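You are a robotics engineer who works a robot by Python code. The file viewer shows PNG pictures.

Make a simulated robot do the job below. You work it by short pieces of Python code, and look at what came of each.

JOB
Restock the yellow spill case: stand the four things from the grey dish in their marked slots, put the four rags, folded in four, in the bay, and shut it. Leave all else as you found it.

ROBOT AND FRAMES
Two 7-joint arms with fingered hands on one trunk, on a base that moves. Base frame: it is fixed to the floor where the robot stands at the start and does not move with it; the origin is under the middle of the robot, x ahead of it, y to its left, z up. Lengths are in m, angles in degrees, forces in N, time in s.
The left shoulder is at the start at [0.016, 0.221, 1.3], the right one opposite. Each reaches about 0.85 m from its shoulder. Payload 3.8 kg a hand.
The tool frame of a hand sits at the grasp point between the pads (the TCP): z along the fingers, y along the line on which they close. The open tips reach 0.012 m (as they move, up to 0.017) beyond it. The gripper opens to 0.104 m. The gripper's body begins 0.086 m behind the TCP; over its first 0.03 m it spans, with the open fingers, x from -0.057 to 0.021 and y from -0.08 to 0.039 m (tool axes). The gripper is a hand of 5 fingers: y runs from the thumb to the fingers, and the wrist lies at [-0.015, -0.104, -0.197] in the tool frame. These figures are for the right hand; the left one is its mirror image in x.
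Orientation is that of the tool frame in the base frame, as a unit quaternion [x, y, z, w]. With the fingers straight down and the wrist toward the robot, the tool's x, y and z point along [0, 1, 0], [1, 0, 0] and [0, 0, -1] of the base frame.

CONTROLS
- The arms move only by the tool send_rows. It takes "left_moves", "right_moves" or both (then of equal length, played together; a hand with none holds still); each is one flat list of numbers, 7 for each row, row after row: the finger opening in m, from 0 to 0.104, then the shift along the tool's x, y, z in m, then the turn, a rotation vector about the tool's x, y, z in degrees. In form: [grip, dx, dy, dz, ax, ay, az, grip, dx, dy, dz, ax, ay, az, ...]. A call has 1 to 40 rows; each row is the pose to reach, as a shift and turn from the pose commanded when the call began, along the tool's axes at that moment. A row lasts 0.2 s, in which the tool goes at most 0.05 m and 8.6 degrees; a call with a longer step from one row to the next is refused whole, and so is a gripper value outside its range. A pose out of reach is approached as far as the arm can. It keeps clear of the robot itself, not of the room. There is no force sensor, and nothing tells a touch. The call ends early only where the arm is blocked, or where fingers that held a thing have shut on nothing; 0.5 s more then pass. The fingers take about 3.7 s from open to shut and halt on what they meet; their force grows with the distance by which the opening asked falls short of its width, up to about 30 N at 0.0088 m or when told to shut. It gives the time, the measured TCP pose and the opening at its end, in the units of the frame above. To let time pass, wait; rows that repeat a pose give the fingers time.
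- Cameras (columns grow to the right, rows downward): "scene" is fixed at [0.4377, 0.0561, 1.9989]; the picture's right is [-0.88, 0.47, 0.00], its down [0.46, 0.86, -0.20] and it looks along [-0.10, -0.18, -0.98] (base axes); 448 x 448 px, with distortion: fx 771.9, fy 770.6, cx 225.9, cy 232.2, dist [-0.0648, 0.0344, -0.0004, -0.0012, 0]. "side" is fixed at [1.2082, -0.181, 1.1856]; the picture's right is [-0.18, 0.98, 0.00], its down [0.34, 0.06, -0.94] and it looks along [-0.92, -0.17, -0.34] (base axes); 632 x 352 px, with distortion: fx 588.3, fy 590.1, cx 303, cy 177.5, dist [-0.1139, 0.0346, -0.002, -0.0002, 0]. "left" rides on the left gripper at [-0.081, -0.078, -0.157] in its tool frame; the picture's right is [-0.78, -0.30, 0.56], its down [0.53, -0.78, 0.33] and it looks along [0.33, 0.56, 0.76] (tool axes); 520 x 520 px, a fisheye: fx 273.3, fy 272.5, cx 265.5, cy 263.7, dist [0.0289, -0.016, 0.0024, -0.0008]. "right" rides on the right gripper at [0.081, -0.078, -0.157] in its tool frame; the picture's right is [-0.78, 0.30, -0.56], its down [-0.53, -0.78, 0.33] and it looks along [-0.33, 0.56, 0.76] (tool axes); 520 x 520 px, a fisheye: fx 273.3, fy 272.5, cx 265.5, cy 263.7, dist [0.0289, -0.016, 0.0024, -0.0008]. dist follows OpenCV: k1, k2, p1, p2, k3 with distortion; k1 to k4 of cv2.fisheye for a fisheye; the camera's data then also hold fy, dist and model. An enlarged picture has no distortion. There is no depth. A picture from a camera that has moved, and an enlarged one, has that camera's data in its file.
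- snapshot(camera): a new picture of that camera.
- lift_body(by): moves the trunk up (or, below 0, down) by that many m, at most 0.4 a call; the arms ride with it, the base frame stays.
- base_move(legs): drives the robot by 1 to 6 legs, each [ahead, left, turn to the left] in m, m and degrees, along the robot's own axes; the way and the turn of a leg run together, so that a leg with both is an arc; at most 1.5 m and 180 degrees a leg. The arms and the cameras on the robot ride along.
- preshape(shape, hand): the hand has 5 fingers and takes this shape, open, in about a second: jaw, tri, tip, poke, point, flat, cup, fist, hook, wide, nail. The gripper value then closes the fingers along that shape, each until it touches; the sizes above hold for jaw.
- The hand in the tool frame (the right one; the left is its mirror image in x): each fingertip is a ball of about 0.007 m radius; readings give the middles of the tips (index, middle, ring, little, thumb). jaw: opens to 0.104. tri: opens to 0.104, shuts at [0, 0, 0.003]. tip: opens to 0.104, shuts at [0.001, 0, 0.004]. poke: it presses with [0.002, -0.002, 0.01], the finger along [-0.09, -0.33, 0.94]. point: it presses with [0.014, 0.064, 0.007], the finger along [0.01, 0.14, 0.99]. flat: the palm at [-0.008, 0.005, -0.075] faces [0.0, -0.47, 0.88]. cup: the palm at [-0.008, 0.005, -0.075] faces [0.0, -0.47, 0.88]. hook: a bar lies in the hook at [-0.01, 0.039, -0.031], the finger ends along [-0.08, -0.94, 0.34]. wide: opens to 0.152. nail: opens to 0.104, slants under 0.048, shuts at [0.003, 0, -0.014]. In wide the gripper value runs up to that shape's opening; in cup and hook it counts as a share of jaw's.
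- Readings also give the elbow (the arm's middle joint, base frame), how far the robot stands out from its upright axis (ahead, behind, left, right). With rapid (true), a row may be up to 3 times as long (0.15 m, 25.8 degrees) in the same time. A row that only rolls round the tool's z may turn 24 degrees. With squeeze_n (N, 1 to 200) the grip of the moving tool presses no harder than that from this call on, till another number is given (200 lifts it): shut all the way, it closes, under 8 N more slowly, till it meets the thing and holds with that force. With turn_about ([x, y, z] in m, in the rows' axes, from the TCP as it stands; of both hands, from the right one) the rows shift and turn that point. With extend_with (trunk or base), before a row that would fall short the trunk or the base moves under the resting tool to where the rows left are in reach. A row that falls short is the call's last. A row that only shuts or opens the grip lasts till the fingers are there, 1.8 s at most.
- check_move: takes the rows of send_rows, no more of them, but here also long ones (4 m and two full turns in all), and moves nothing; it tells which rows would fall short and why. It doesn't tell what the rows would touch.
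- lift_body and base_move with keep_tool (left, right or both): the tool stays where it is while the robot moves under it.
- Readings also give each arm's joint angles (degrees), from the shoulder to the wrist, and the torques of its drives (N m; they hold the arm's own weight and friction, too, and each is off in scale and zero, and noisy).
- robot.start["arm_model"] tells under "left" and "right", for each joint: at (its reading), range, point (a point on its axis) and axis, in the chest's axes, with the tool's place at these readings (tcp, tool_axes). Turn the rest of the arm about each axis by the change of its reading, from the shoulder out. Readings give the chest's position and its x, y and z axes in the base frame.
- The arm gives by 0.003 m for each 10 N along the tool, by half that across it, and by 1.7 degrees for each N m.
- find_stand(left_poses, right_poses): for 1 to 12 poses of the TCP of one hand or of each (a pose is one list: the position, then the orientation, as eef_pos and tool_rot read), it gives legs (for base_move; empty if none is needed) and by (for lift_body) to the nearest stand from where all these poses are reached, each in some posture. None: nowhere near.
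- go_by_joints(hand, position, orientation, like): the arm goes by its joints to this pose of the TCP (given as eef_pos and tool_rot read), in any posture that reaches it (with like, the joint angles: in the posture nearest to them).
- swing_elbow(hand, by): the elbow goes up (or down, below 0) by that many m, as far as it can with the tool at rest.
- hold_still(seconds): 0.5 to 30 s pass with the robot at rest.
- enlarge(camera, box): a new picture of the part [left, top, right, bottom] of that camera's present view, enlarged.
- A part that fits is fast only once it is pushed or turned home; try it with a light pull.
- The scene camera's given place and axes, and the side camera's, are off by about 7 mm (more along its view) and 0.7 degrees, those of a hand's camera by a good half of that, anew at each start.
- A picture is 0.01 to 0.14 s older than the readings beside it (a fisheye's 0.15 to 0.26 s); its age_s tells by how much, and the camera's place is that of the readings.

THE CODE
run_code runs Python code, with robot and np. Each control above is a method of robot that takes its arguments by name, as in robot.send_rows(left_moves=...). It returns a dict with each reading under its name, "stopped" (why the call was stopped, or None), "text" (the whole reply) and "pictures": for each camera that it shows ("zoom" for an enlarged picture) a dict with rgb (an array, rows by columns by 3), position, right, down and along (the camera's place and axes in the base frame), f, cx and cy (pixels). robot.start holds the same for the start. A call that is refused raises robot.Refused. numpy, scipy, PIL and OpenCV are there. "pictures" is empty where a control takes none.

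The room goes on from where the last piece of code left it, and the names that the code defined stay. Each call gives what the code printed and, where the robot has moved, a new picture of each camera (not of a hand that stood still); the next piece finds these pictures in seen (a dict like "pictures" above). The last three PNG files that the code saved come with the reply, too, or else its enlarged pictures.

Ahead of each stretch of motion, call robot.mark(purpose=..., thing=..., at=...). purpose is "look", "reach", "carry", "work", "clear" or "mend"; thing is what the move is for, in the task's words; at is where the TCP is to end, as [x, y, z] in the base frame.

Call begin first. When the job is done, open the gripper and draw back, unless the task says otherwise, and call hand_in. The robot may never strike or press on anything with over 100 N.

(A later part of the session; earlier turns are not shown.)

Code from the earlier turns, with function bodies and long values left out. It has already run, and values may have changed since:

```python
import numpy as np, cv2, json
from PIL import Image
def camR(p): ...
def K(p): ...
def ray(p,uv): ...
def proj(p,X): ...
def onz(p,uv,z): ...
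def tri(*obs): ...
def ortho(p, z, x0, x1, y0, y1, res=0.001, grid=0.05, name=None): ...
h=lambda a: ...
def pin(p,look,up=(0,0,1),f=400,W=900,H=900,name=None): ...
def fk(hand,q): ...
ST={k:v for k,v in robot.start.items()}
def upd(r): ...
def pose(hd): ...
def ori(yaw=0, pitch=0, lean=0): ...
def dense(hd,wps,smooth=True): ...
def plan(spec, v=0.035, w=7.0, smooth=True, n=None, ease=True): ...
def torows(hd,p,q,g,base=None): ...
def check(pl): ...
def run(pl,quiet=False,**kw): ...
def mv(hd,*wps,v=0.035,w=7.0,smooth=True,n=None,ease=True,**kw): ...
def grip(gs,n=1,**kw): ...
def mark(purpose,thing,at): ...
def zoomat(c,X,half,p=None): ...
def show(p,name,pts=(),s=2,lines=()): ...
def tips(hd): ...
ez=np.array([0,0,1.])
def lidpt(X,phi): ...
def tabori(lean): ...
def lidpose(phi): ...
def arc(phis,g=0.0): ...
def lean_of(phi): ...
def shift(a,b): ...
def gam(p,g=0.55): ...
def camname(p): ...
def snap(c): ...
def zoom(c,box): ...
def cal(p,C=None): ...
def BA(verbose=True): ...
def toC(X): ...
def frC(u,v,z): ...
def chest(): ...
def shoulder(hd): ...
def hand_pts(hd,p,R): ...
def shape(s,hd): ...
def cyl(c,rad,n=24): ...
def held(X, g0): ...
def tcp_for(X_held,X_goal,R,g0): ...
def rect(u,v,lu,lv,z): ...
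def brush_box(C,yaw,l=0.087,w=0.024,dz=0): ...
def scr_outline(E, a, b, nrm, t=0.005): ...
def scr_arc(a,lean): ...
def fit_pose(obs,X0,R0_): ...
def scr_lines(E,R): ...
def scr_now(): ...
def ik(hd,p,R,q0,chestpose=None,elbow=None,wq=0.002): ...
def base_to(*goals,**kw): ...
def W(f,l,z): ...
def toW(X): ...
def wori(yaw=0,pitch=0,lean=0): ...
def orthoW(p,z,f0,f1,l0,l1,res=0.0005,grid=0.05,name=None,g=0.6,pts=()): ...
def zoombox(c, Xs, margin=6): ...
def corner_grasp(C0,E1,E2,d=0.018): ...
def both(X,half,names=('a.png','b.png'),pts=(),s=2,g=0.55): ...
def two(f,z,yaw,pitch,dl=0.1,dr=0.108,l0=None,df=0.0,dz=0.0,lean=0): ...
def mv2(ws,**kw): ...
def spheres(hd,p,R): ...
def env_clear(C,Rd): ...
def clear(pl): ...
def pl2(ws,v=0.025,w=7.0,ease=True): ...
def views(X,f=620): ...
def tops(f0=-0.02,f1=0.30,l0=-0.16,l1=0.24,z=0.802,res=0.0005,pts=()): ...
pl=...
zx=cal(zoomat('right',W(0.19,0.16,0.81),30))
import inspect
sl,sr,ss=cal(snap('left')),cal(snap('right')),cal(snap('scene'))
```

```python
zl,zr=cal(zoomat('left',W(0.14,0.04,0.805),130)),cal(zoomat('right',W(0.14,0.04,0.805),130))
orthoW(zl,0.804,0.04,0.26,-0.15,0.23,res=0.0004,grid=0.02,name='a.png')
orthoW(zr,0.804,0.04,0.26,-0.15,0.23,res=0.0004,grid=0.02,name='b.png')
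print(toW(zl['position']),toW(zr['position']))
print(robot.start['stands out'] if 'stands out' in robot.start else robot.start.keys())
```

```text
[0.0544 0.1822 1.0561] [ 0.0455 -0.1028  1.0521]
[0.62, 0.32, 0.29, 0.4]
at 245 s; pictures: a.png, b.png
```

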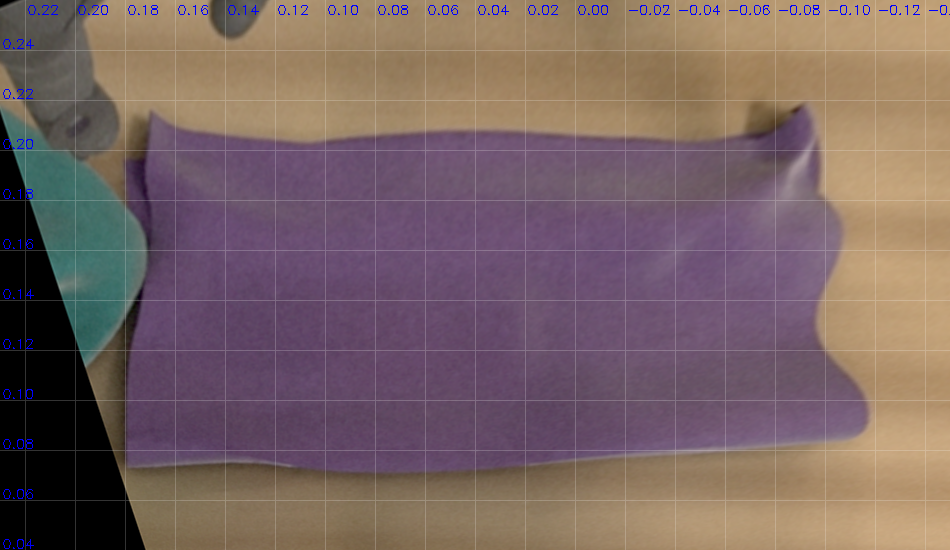

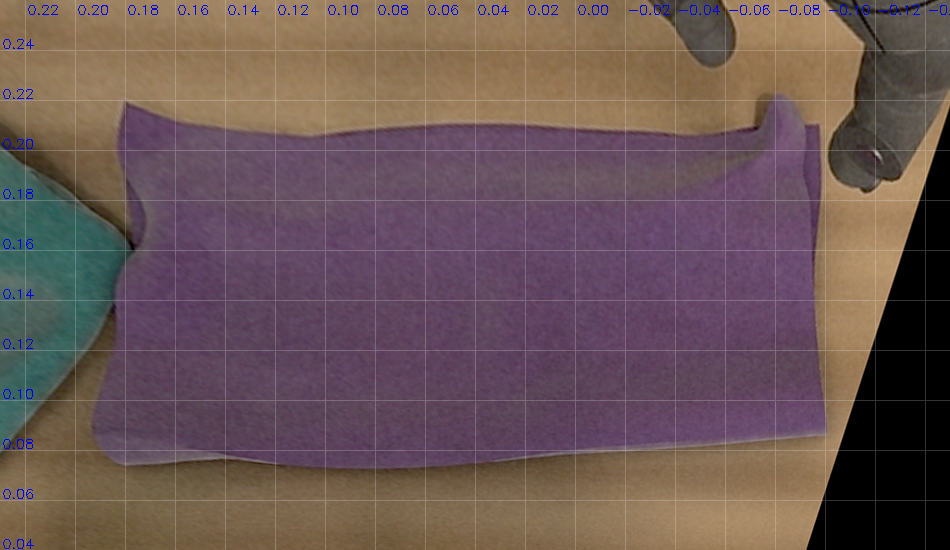

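```python
G=W(0.141,0.040,0.8140); Rg=wori(91.7)
pl=plan({'right':[(W(0.147,0.0,0.88),wori(78),0.055),(G+ez*0.025,Rg,0.06),(G,Rg,0.06)],
         'left':[(W(0.16,0.25,0.93),wori(-50),0.033),(W(0.15,0.295,0.957),wori(-50),0.033),(W(0.15,0.30,0.96),wori(-50),0.033)]},v=[0.035,0.03,0.012])
clear(pl); r=check(pl)
```

```text
clear {'lid': 0.089, 'shelf': 0.216, 'wall': 0.412, 'case': 0.138, 'hands': 0.155}
every row is in reach
left fingertips at the last pose, as now bent (base frame): [[1.144, 0.017, 0.957], [1.172, 0.028, 1.008], [1.185, 0.016, 1.016], [1.193, 0.007, 1.023], [1.185, 0.047, 0.958]]
right fingertips at the last pose, as now bent (base frame): [[0.931, 0.059, 0.811], [0.904, 0.052, 0.862], [0.898, 0.036, 0.87], [0.897, 0.025, 0.877], [0.882, 0.062, 0.812]]
at 245 s; pictures: scene, side
```

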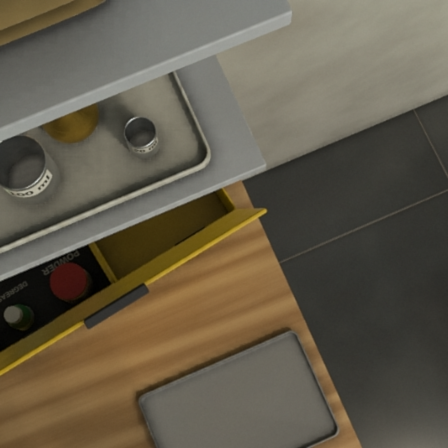

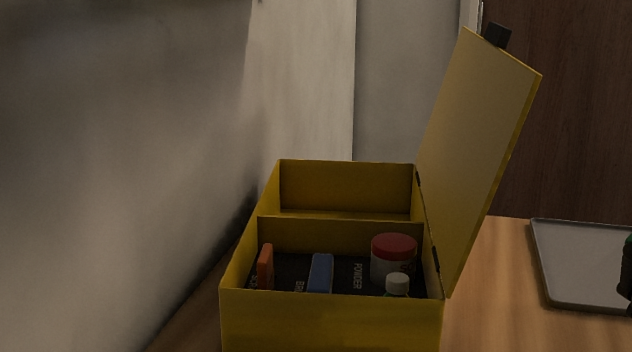

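```python
mark('reach','purple rag',G)
run(pl)
print(toW(tips('right')[[0,4]]), ST['right_fingertips'])
r=grip({'right':0.0},n=2,squeeze_n=7)
print(toW(tips('right')[[0,4]]), ST['right_joint torques'])
zl,zr=cal(zoomat('left',W(0.14,0.04,0.815),100)),cal(zoomat('right',W(0.14,0.04,0.815),170))
show(gam(zl),'a.png'); show(gam(zr),'b.png')
```

```text
right rows 10 at [0.9066 0.0603 0.8146] err mm [-0.1  0.6  0.6] deg 0.2 grip 0.0616 elbow [0.606, 0.2982, 1.102] q [54.8, 16.6, -75.6, 64.0, 88.7, -53.4, -58.7]
left rows 10 at [1.1649 0.0322 0.9605] err mm [-0.5  0.5  0.5] deg 0.5 grip 0.0307 elbow [1.3562, 0.3939, 1.1318] q [24.2, 58.7, -21.7, 97.8, 82.2, -66.1, -35.0]
[[0.1394 0.0769 0.8111]
 [0.1412 0.0024 0.8117]] [[-0.0001, 0.0371, 0.0035], [-0.0081, -0.0035, -0.0475], [-0.0244, -0.0079, -0.0551], [-0.0363, -0.0078, -0.0624], [0.0003, -0.0374, 0.0029]]
{'right': 0.0}
[[0.1383 0.0448 0.8105]
 [0.1403 0.0303 0.8108]] [12.37, -1.27, 6.26, 4.26, 0.63, 0.55, -0.03]
at 251 s; pictures: scene, right, left, side, a.png, b.png
```

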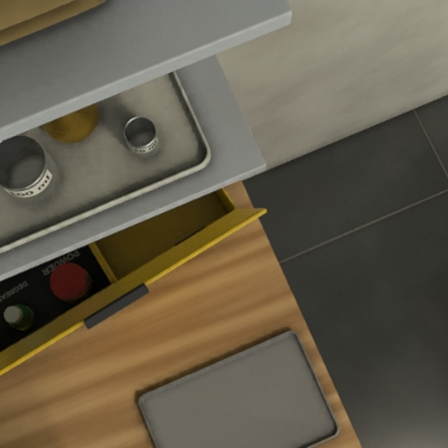

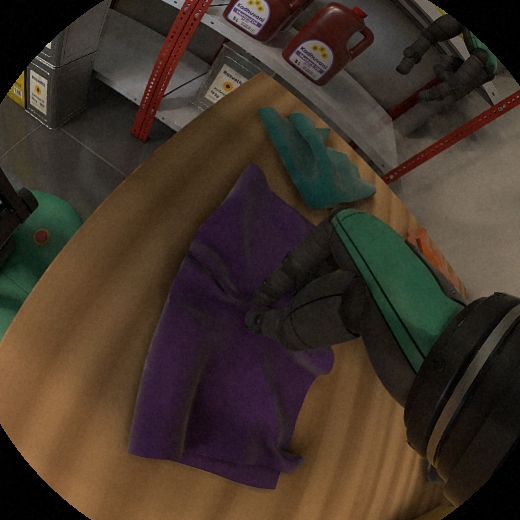

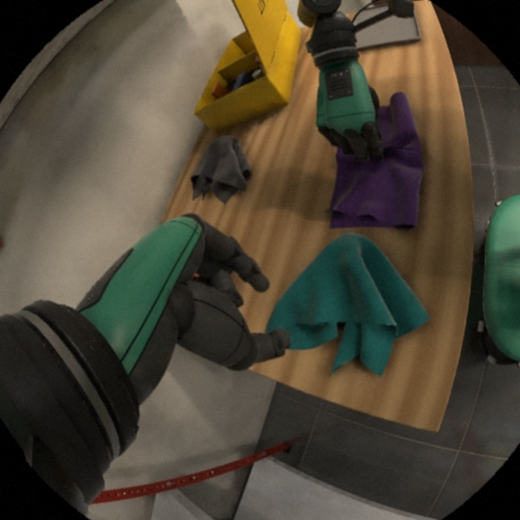

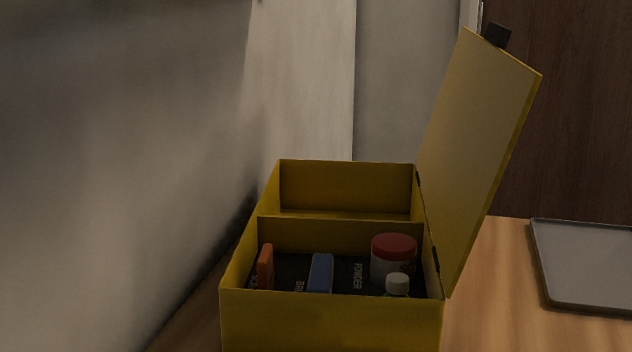

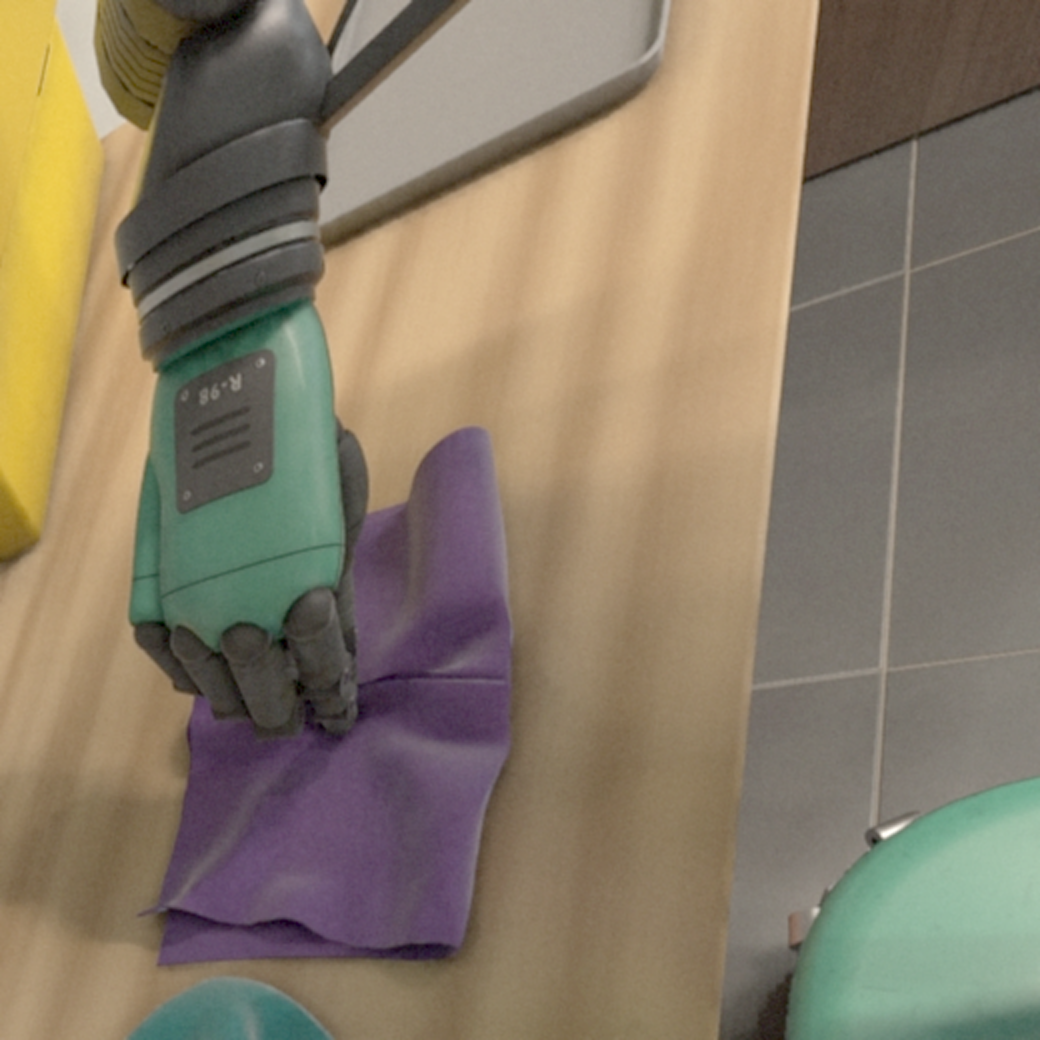

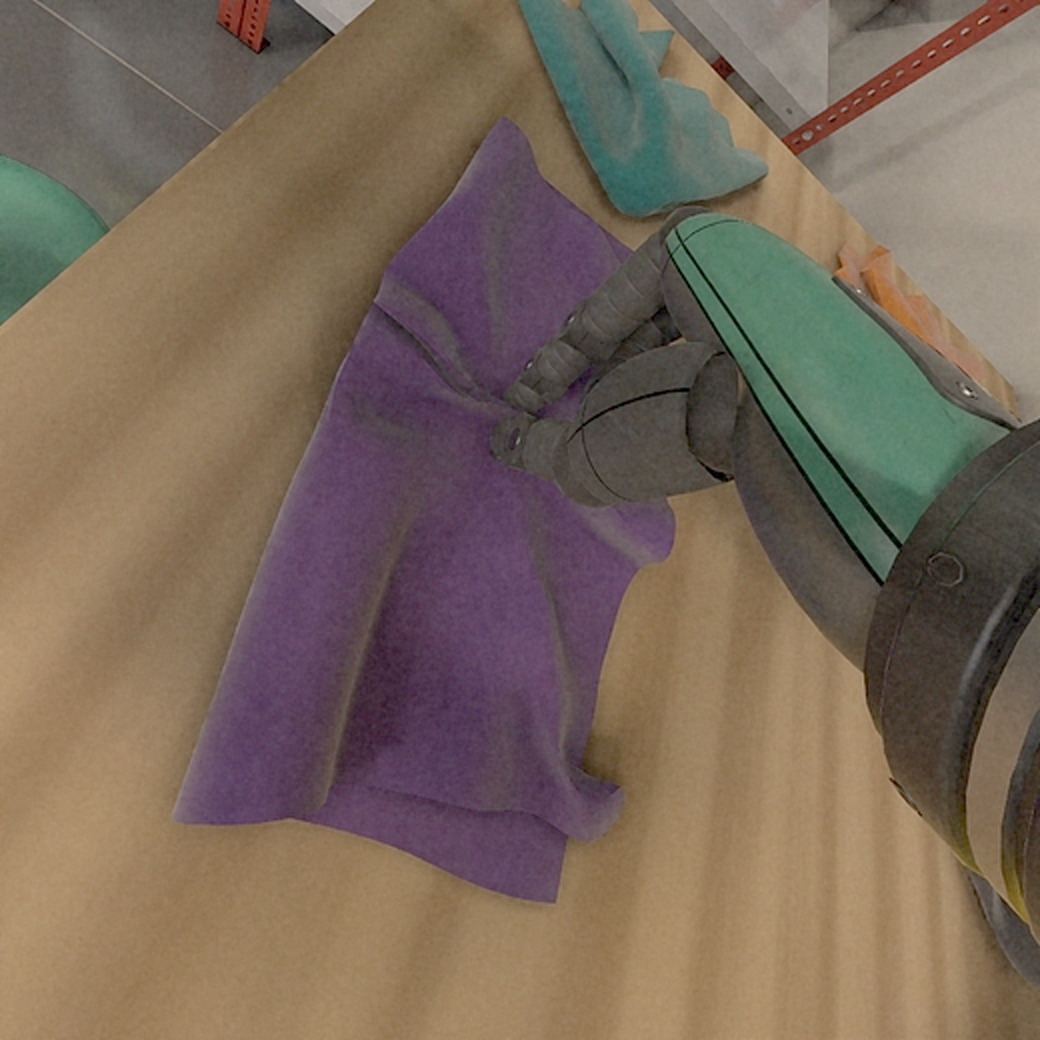

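```python
orthoW(zl,0.803,0.02,0.26,-0.15,0.23,res=0.0004,grid=0.02,name='a.png')
orthoW(zr,0.803,0.02,0.26,-0.15,0.23,res=0.0004,grid=0.02,name='b.png')
z2=cal(zoomat('right',pose('right')[0],45)); show(gam(z2,0.5),'c.png')
```

```text
at 251 s; pictures: a.png, b.png, c.png
```

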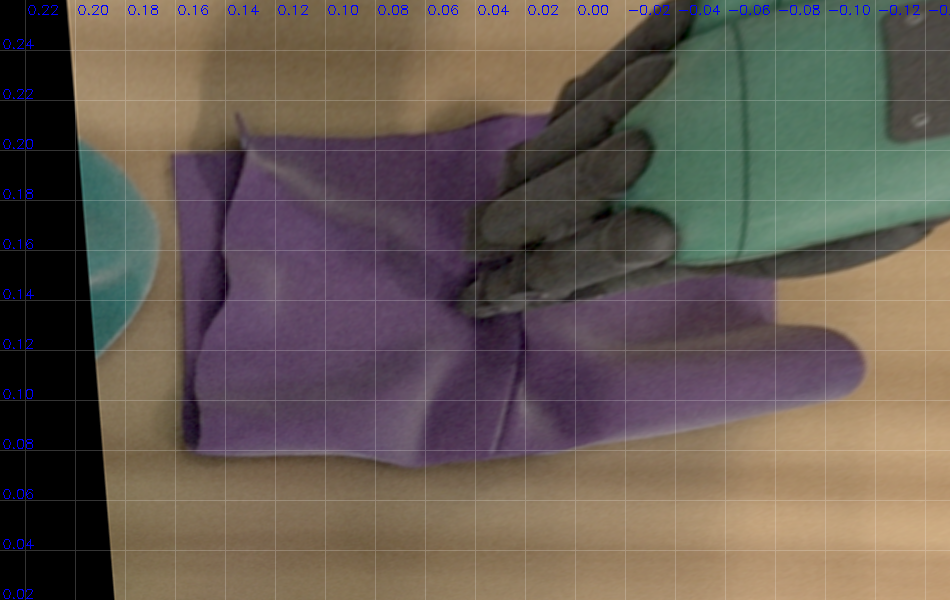

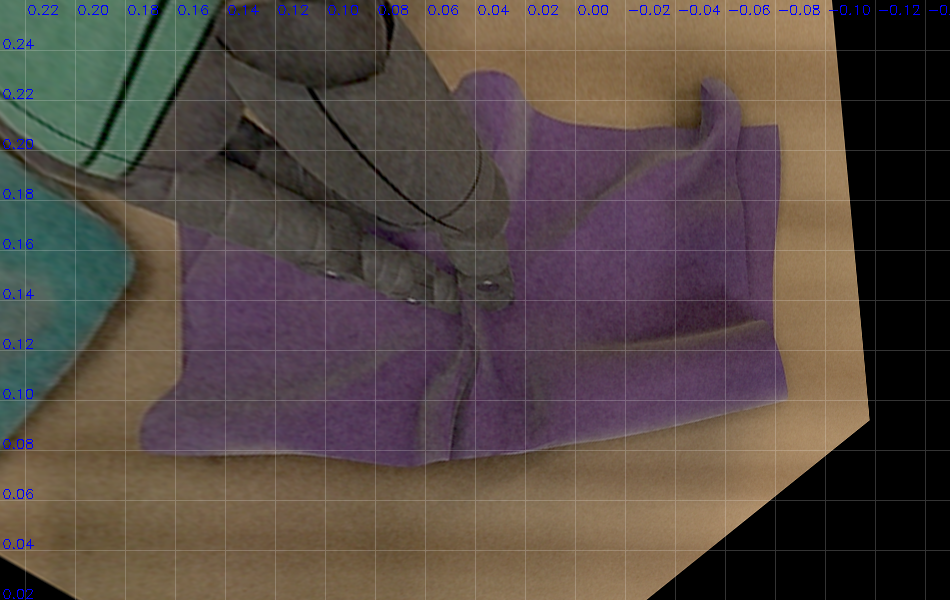

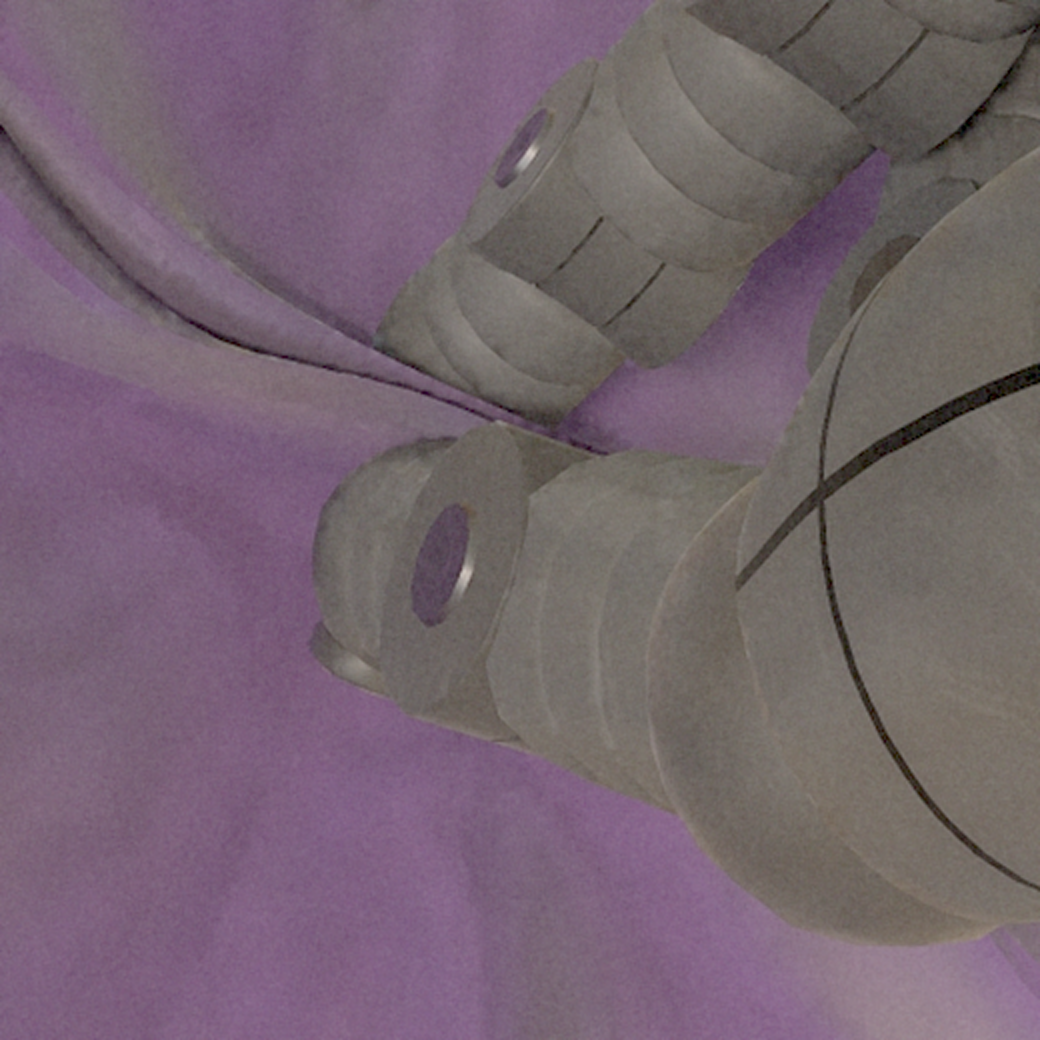

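```python
mark('work','purple rag',G+ez*0.16)
mv('right',(G+ez*0.04,Rg,0.0),v=0.012)
zl,zr=cal(zoomat('left',W(0.14,0.04,0.825),90)),cal(zoomat('right',W(0.14,0.04,0.825),150))
show(gam(zl),'a.png'); show(gam(zr),'b.png'); orthoW(zr,0.803,0.02,0.26,-0.15,0.23,res=0.0004,grid=0.02,name='c.png')
```

```text
right rows 5 at [0.9065 0.059  0.8534] err mm [-0.2 -0.7 -0.6] deg 0.2 grip 0.0 elbow [0.5911, 0.293, 1.1179] q [58.1, 19.5, -76.1, 70.2, 89.0, -55.4, -53.6]
at 252 s; pictures: scene, right, side, a.png, b.png, c.png
```

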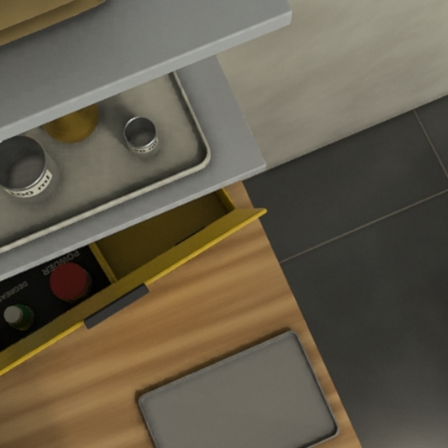

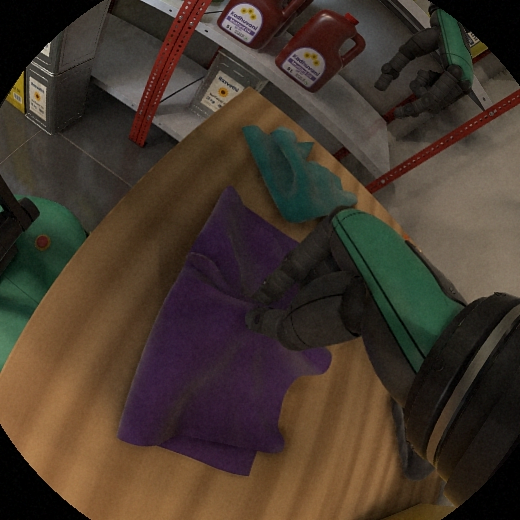

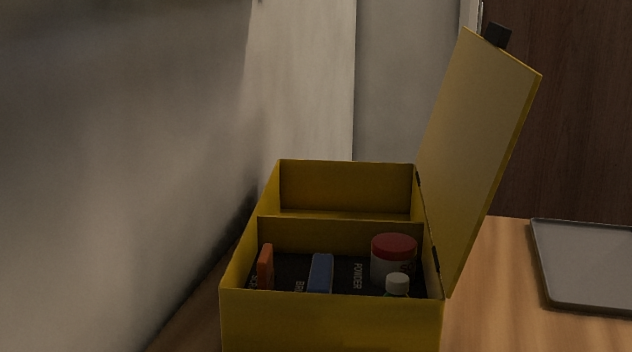

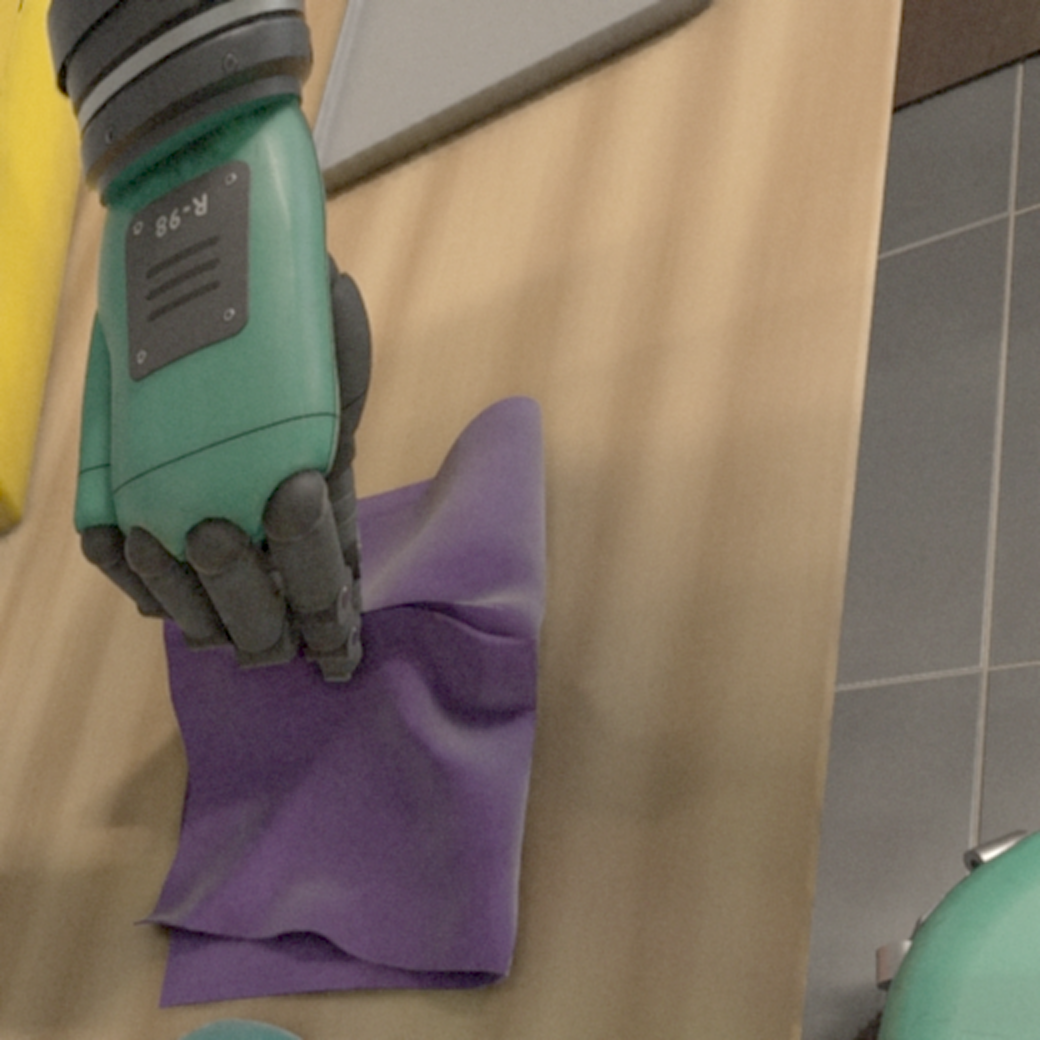

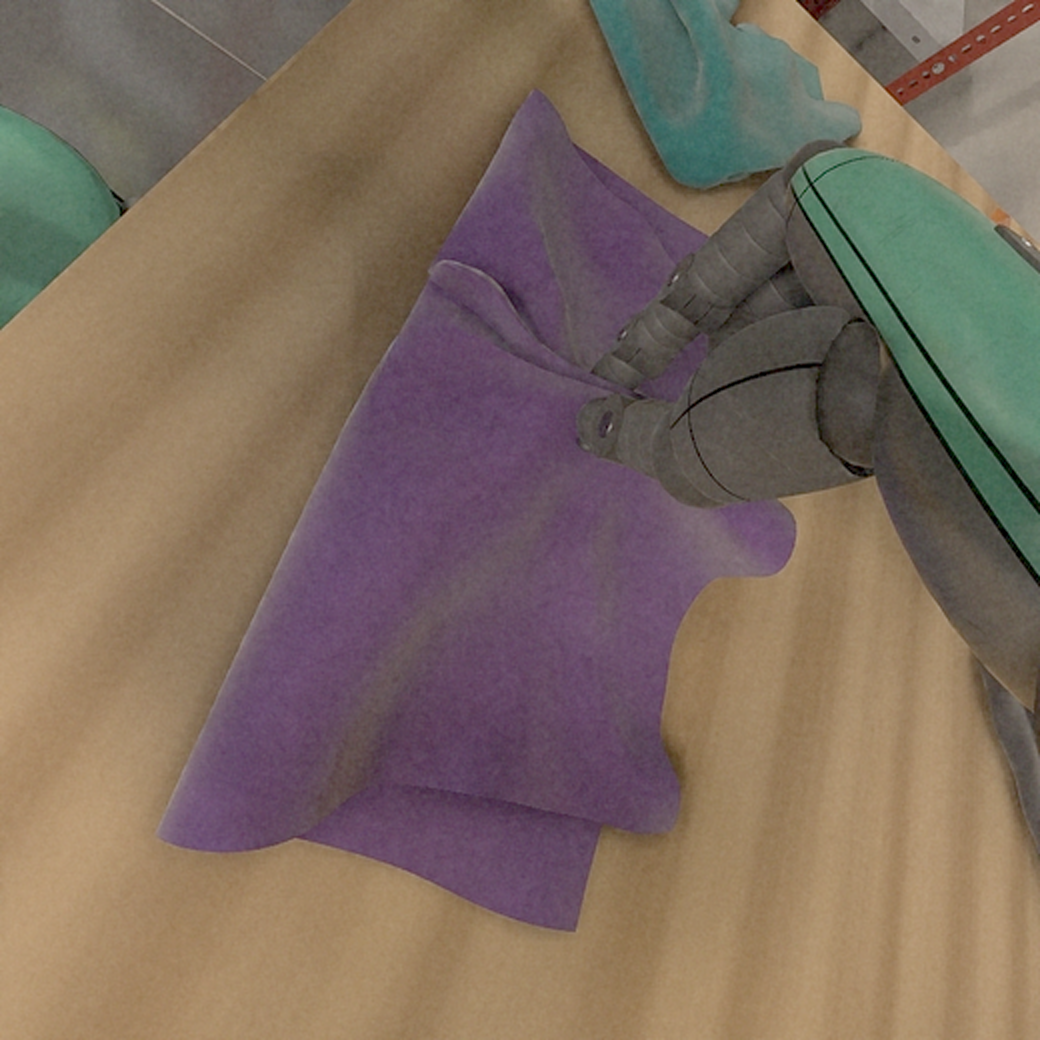

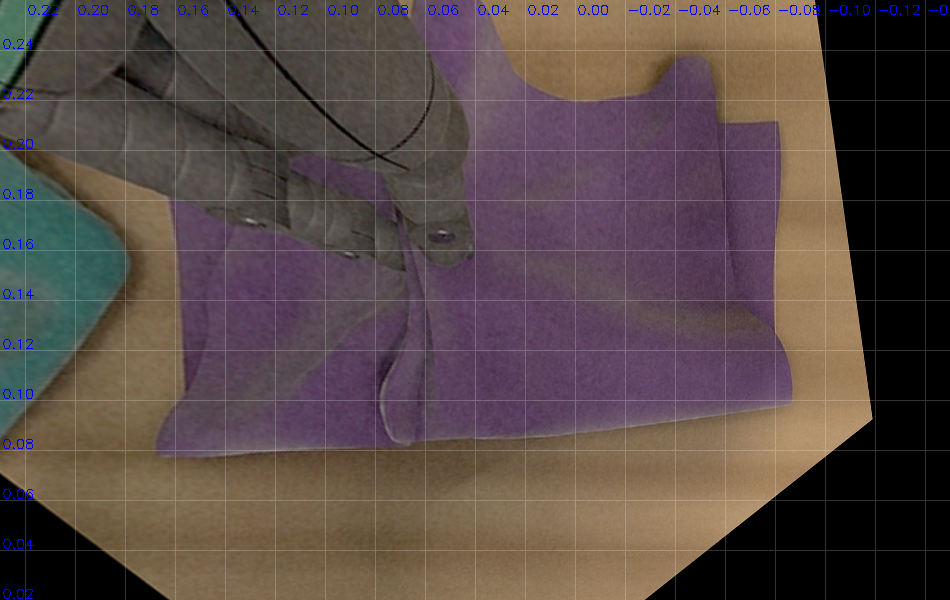

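```python
orthoW(zl,0.803,0.02,0.26,-0.15,0.23,res=0.0004,grid=0.02,name='a.png')
z2=cal(zoomat('left',W(0.19,0.09,0.82),45)); show(gam(z2,0.45),'b.png')
z3=cal(zoomat('right',W(0.20,0.03,0.84),60)); show(gam(z3,0.45),'c.png')
```

```text
at 252 s; pictures: a.png, b.png, c.png
```

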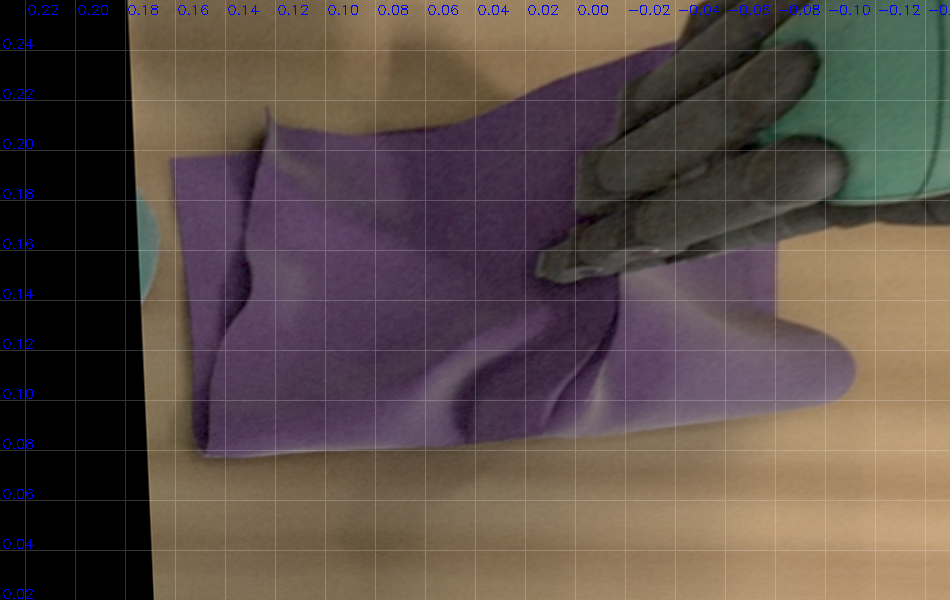

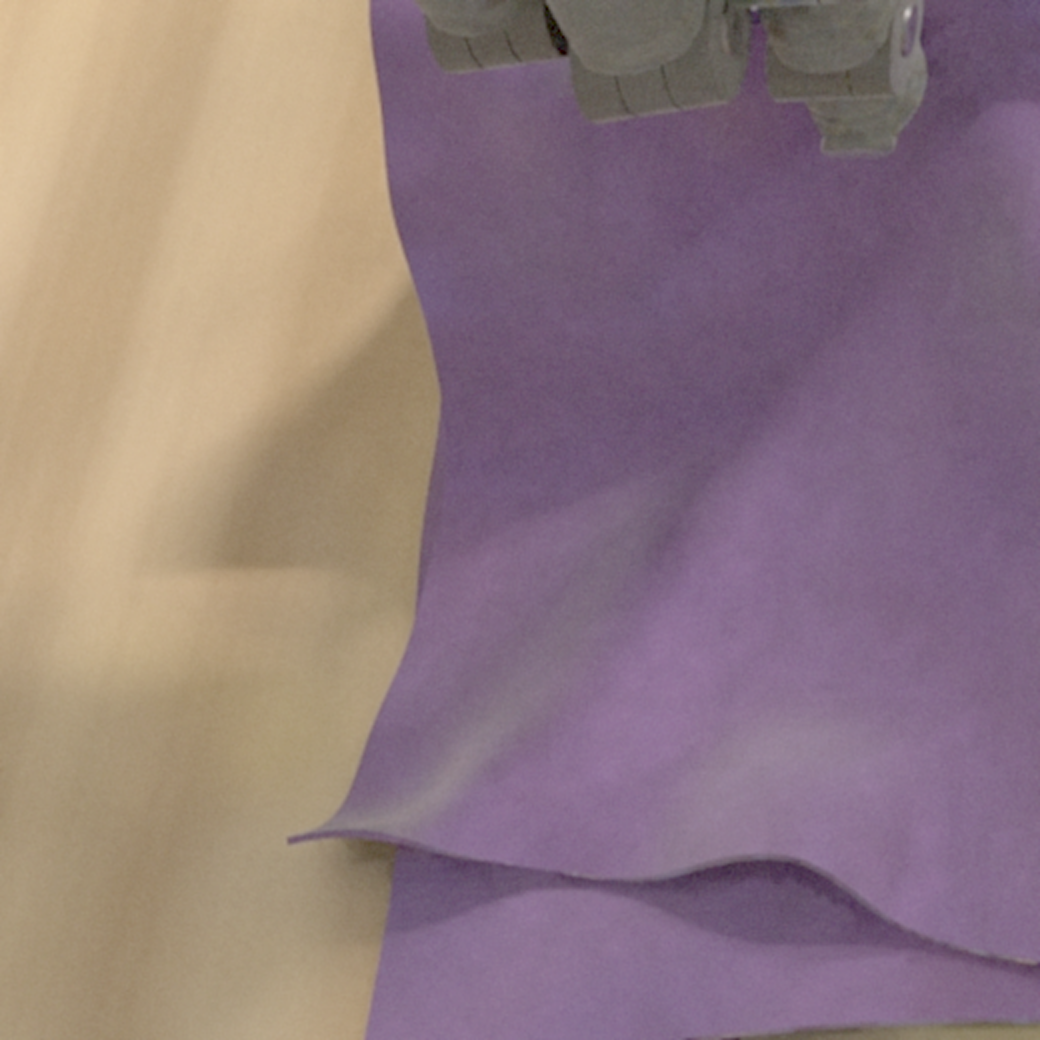

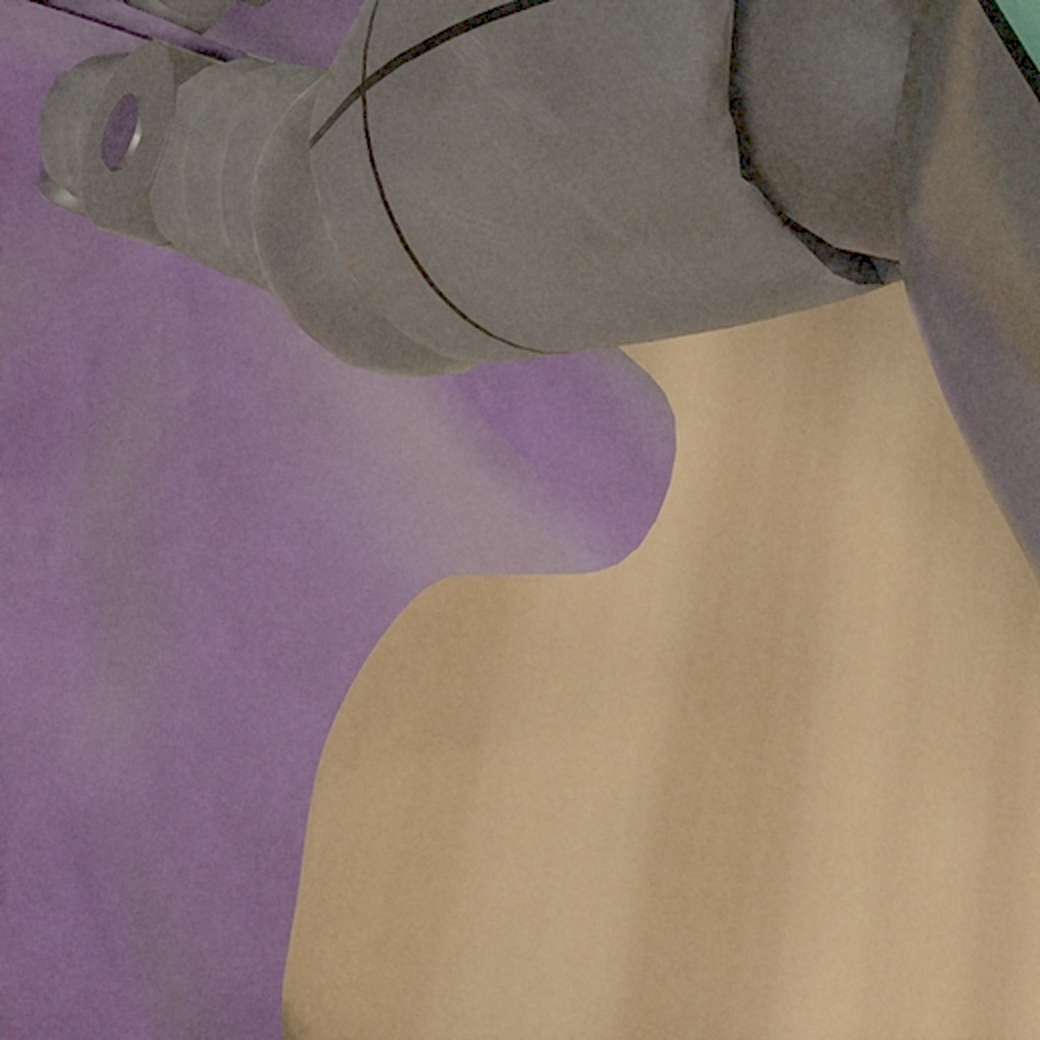

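```python
mark('mend','purple rag',G)
mv('right',(G,Rg,0.0),v=0.015)
r=grip({'right':0.058},n=1,squeeze_n=5)
HL,HR=W(0.17,0.165,0.885),W(0.17,-0.08,0.885)
mark('reach','purple rag',HR)
pl=plan({'right':[(G+ez*0.03,Rg,0.058),(W(0.155,-0.02,0.875),wori(68),0.045),(HR,wori(47),0.033)],
         'left':[(W(0.152,0.285,0.955),wori(-50),0.033),(W(0.16,0.23,0.92),wori(-48),0.033),(HL,wori(-47),0.033)]},v=[0.02,0.035,0.035])
clear(pl); run(pl)
sl,sr=tops()
```

```text
right rows 4 at [0.9077 0.06   0.8154] err mm [1.  0.3 1.4] deg 0.3 grip 0.0 elbow [0.606, 0.2978, 1.1041] q [55.0, 16.5, -75.9, 63.7, 89.1, -53.2, -58.8]
{'right': 0.0482}
clear {'lid': 0.091, 'shelf': 0.216, 'wall': 0.412, 'case': 0.126, 'hands': 0.151}
right rows 9 at [0.7845 0.0397 0.8839] err mm [-0.4  0.1 -1.1] deg 0.4 grip 0.0332 elbow [0.4861, 0.3501, 1.1371] q [54.8, 43.0, -73.7, 95.2, 60.0, -45.2, 4.4]
left rows 9 at [1.029  0.0221 0.8847] err mm [-0.3  0.5 -0.3] deg 0.5 grip 0.0307 elbow [1.2861, 0.3591, 1.074] q [28.8, 40.4, -35.8, 95.1, 59.4, -60.1, -20.2]
at 257 s; pictures: scene, right, left, side, a.png, b.png
```

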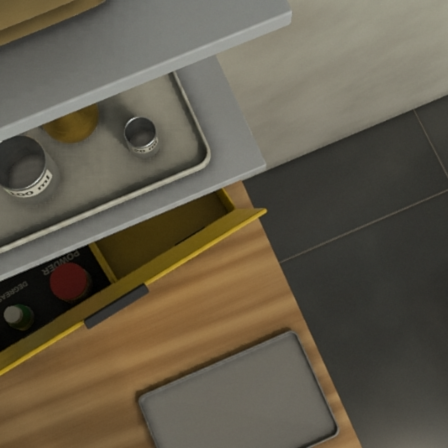

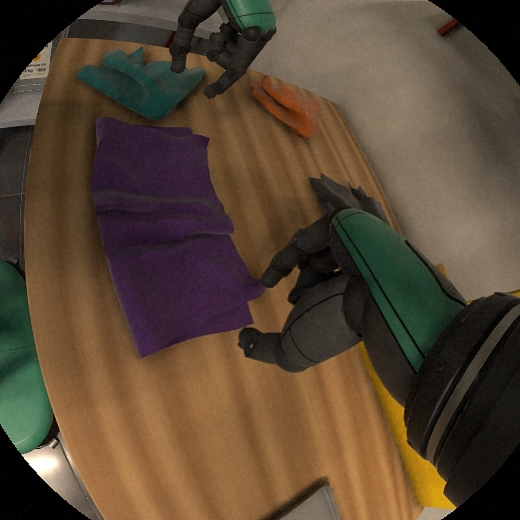

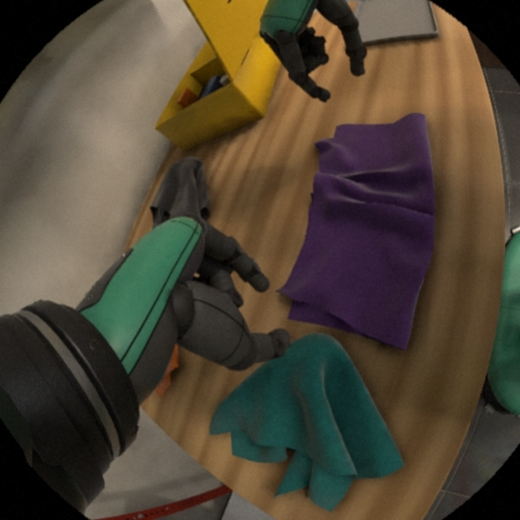

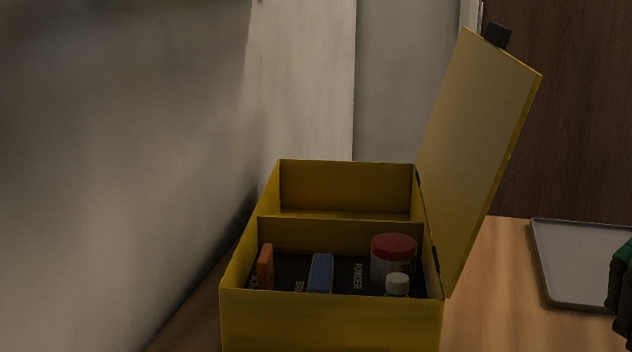

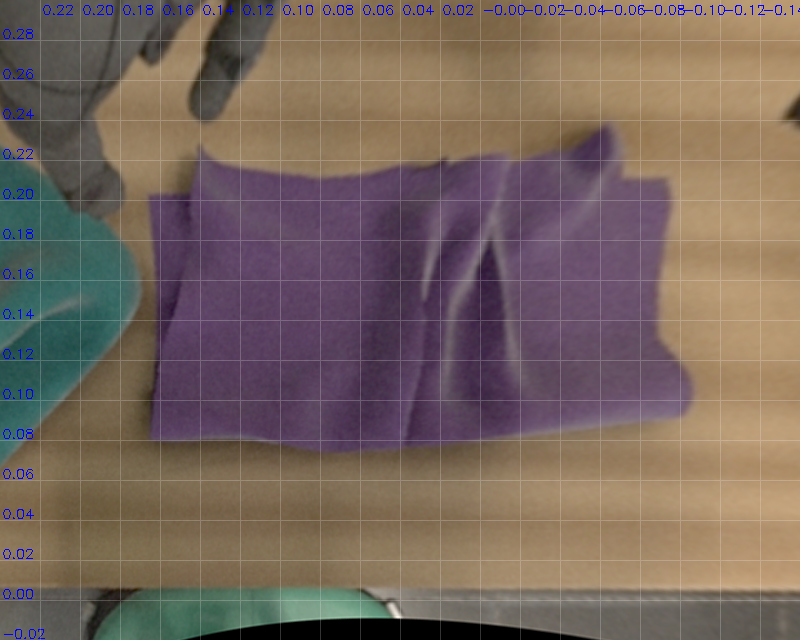

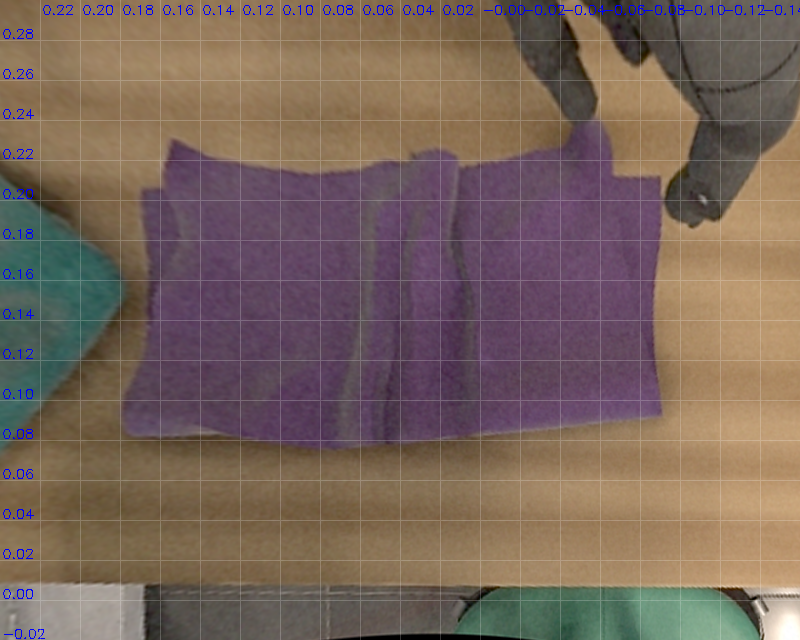

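```python
A0,D0=W(0.21,0.135,0.81),W(0.215,-0.05,0.81)
zA=cal(zoomat('left',A0,45)); zA2=cal(zoomat('right',A0,45)); zD=cal(zoomat('right',D0,45)); zD2=cal(zoomat('left',D0,45))
def tile(ps,name,g=0.5,s=1.0,cols=2):
    ims=[cv2.resize(gam(p,g)['rgb'],None,fx=s,fy=s,interpolation=cv2.INTER_CUBIC) for p in ps]
    rows=[np.hstack(ims[i:i+cols]) for i in range(0,len(ims),cols)]
    Image.fromarray(np.vstack(rows)).save(name)
tile([zA,zA2,zD,zD2],'a.png')
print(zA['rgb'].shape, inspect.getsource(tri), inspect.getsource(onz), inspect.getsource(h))
```

```text
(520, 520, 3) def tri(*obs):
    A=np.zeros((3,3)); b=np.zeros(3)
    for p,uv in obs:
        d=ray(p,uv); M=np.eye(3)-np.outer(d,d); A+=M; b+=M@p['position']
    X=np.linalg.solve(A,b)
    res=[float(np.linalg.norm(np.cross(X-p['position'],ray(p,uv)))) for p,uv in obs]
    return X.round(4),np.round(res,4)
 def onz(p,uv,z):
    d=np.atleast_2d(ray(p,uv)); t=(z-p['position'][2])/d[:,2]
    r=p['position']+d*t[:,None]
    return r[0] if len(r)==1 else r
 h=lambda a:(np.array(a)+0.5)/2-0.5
at 257 s; pictures: a.png
```

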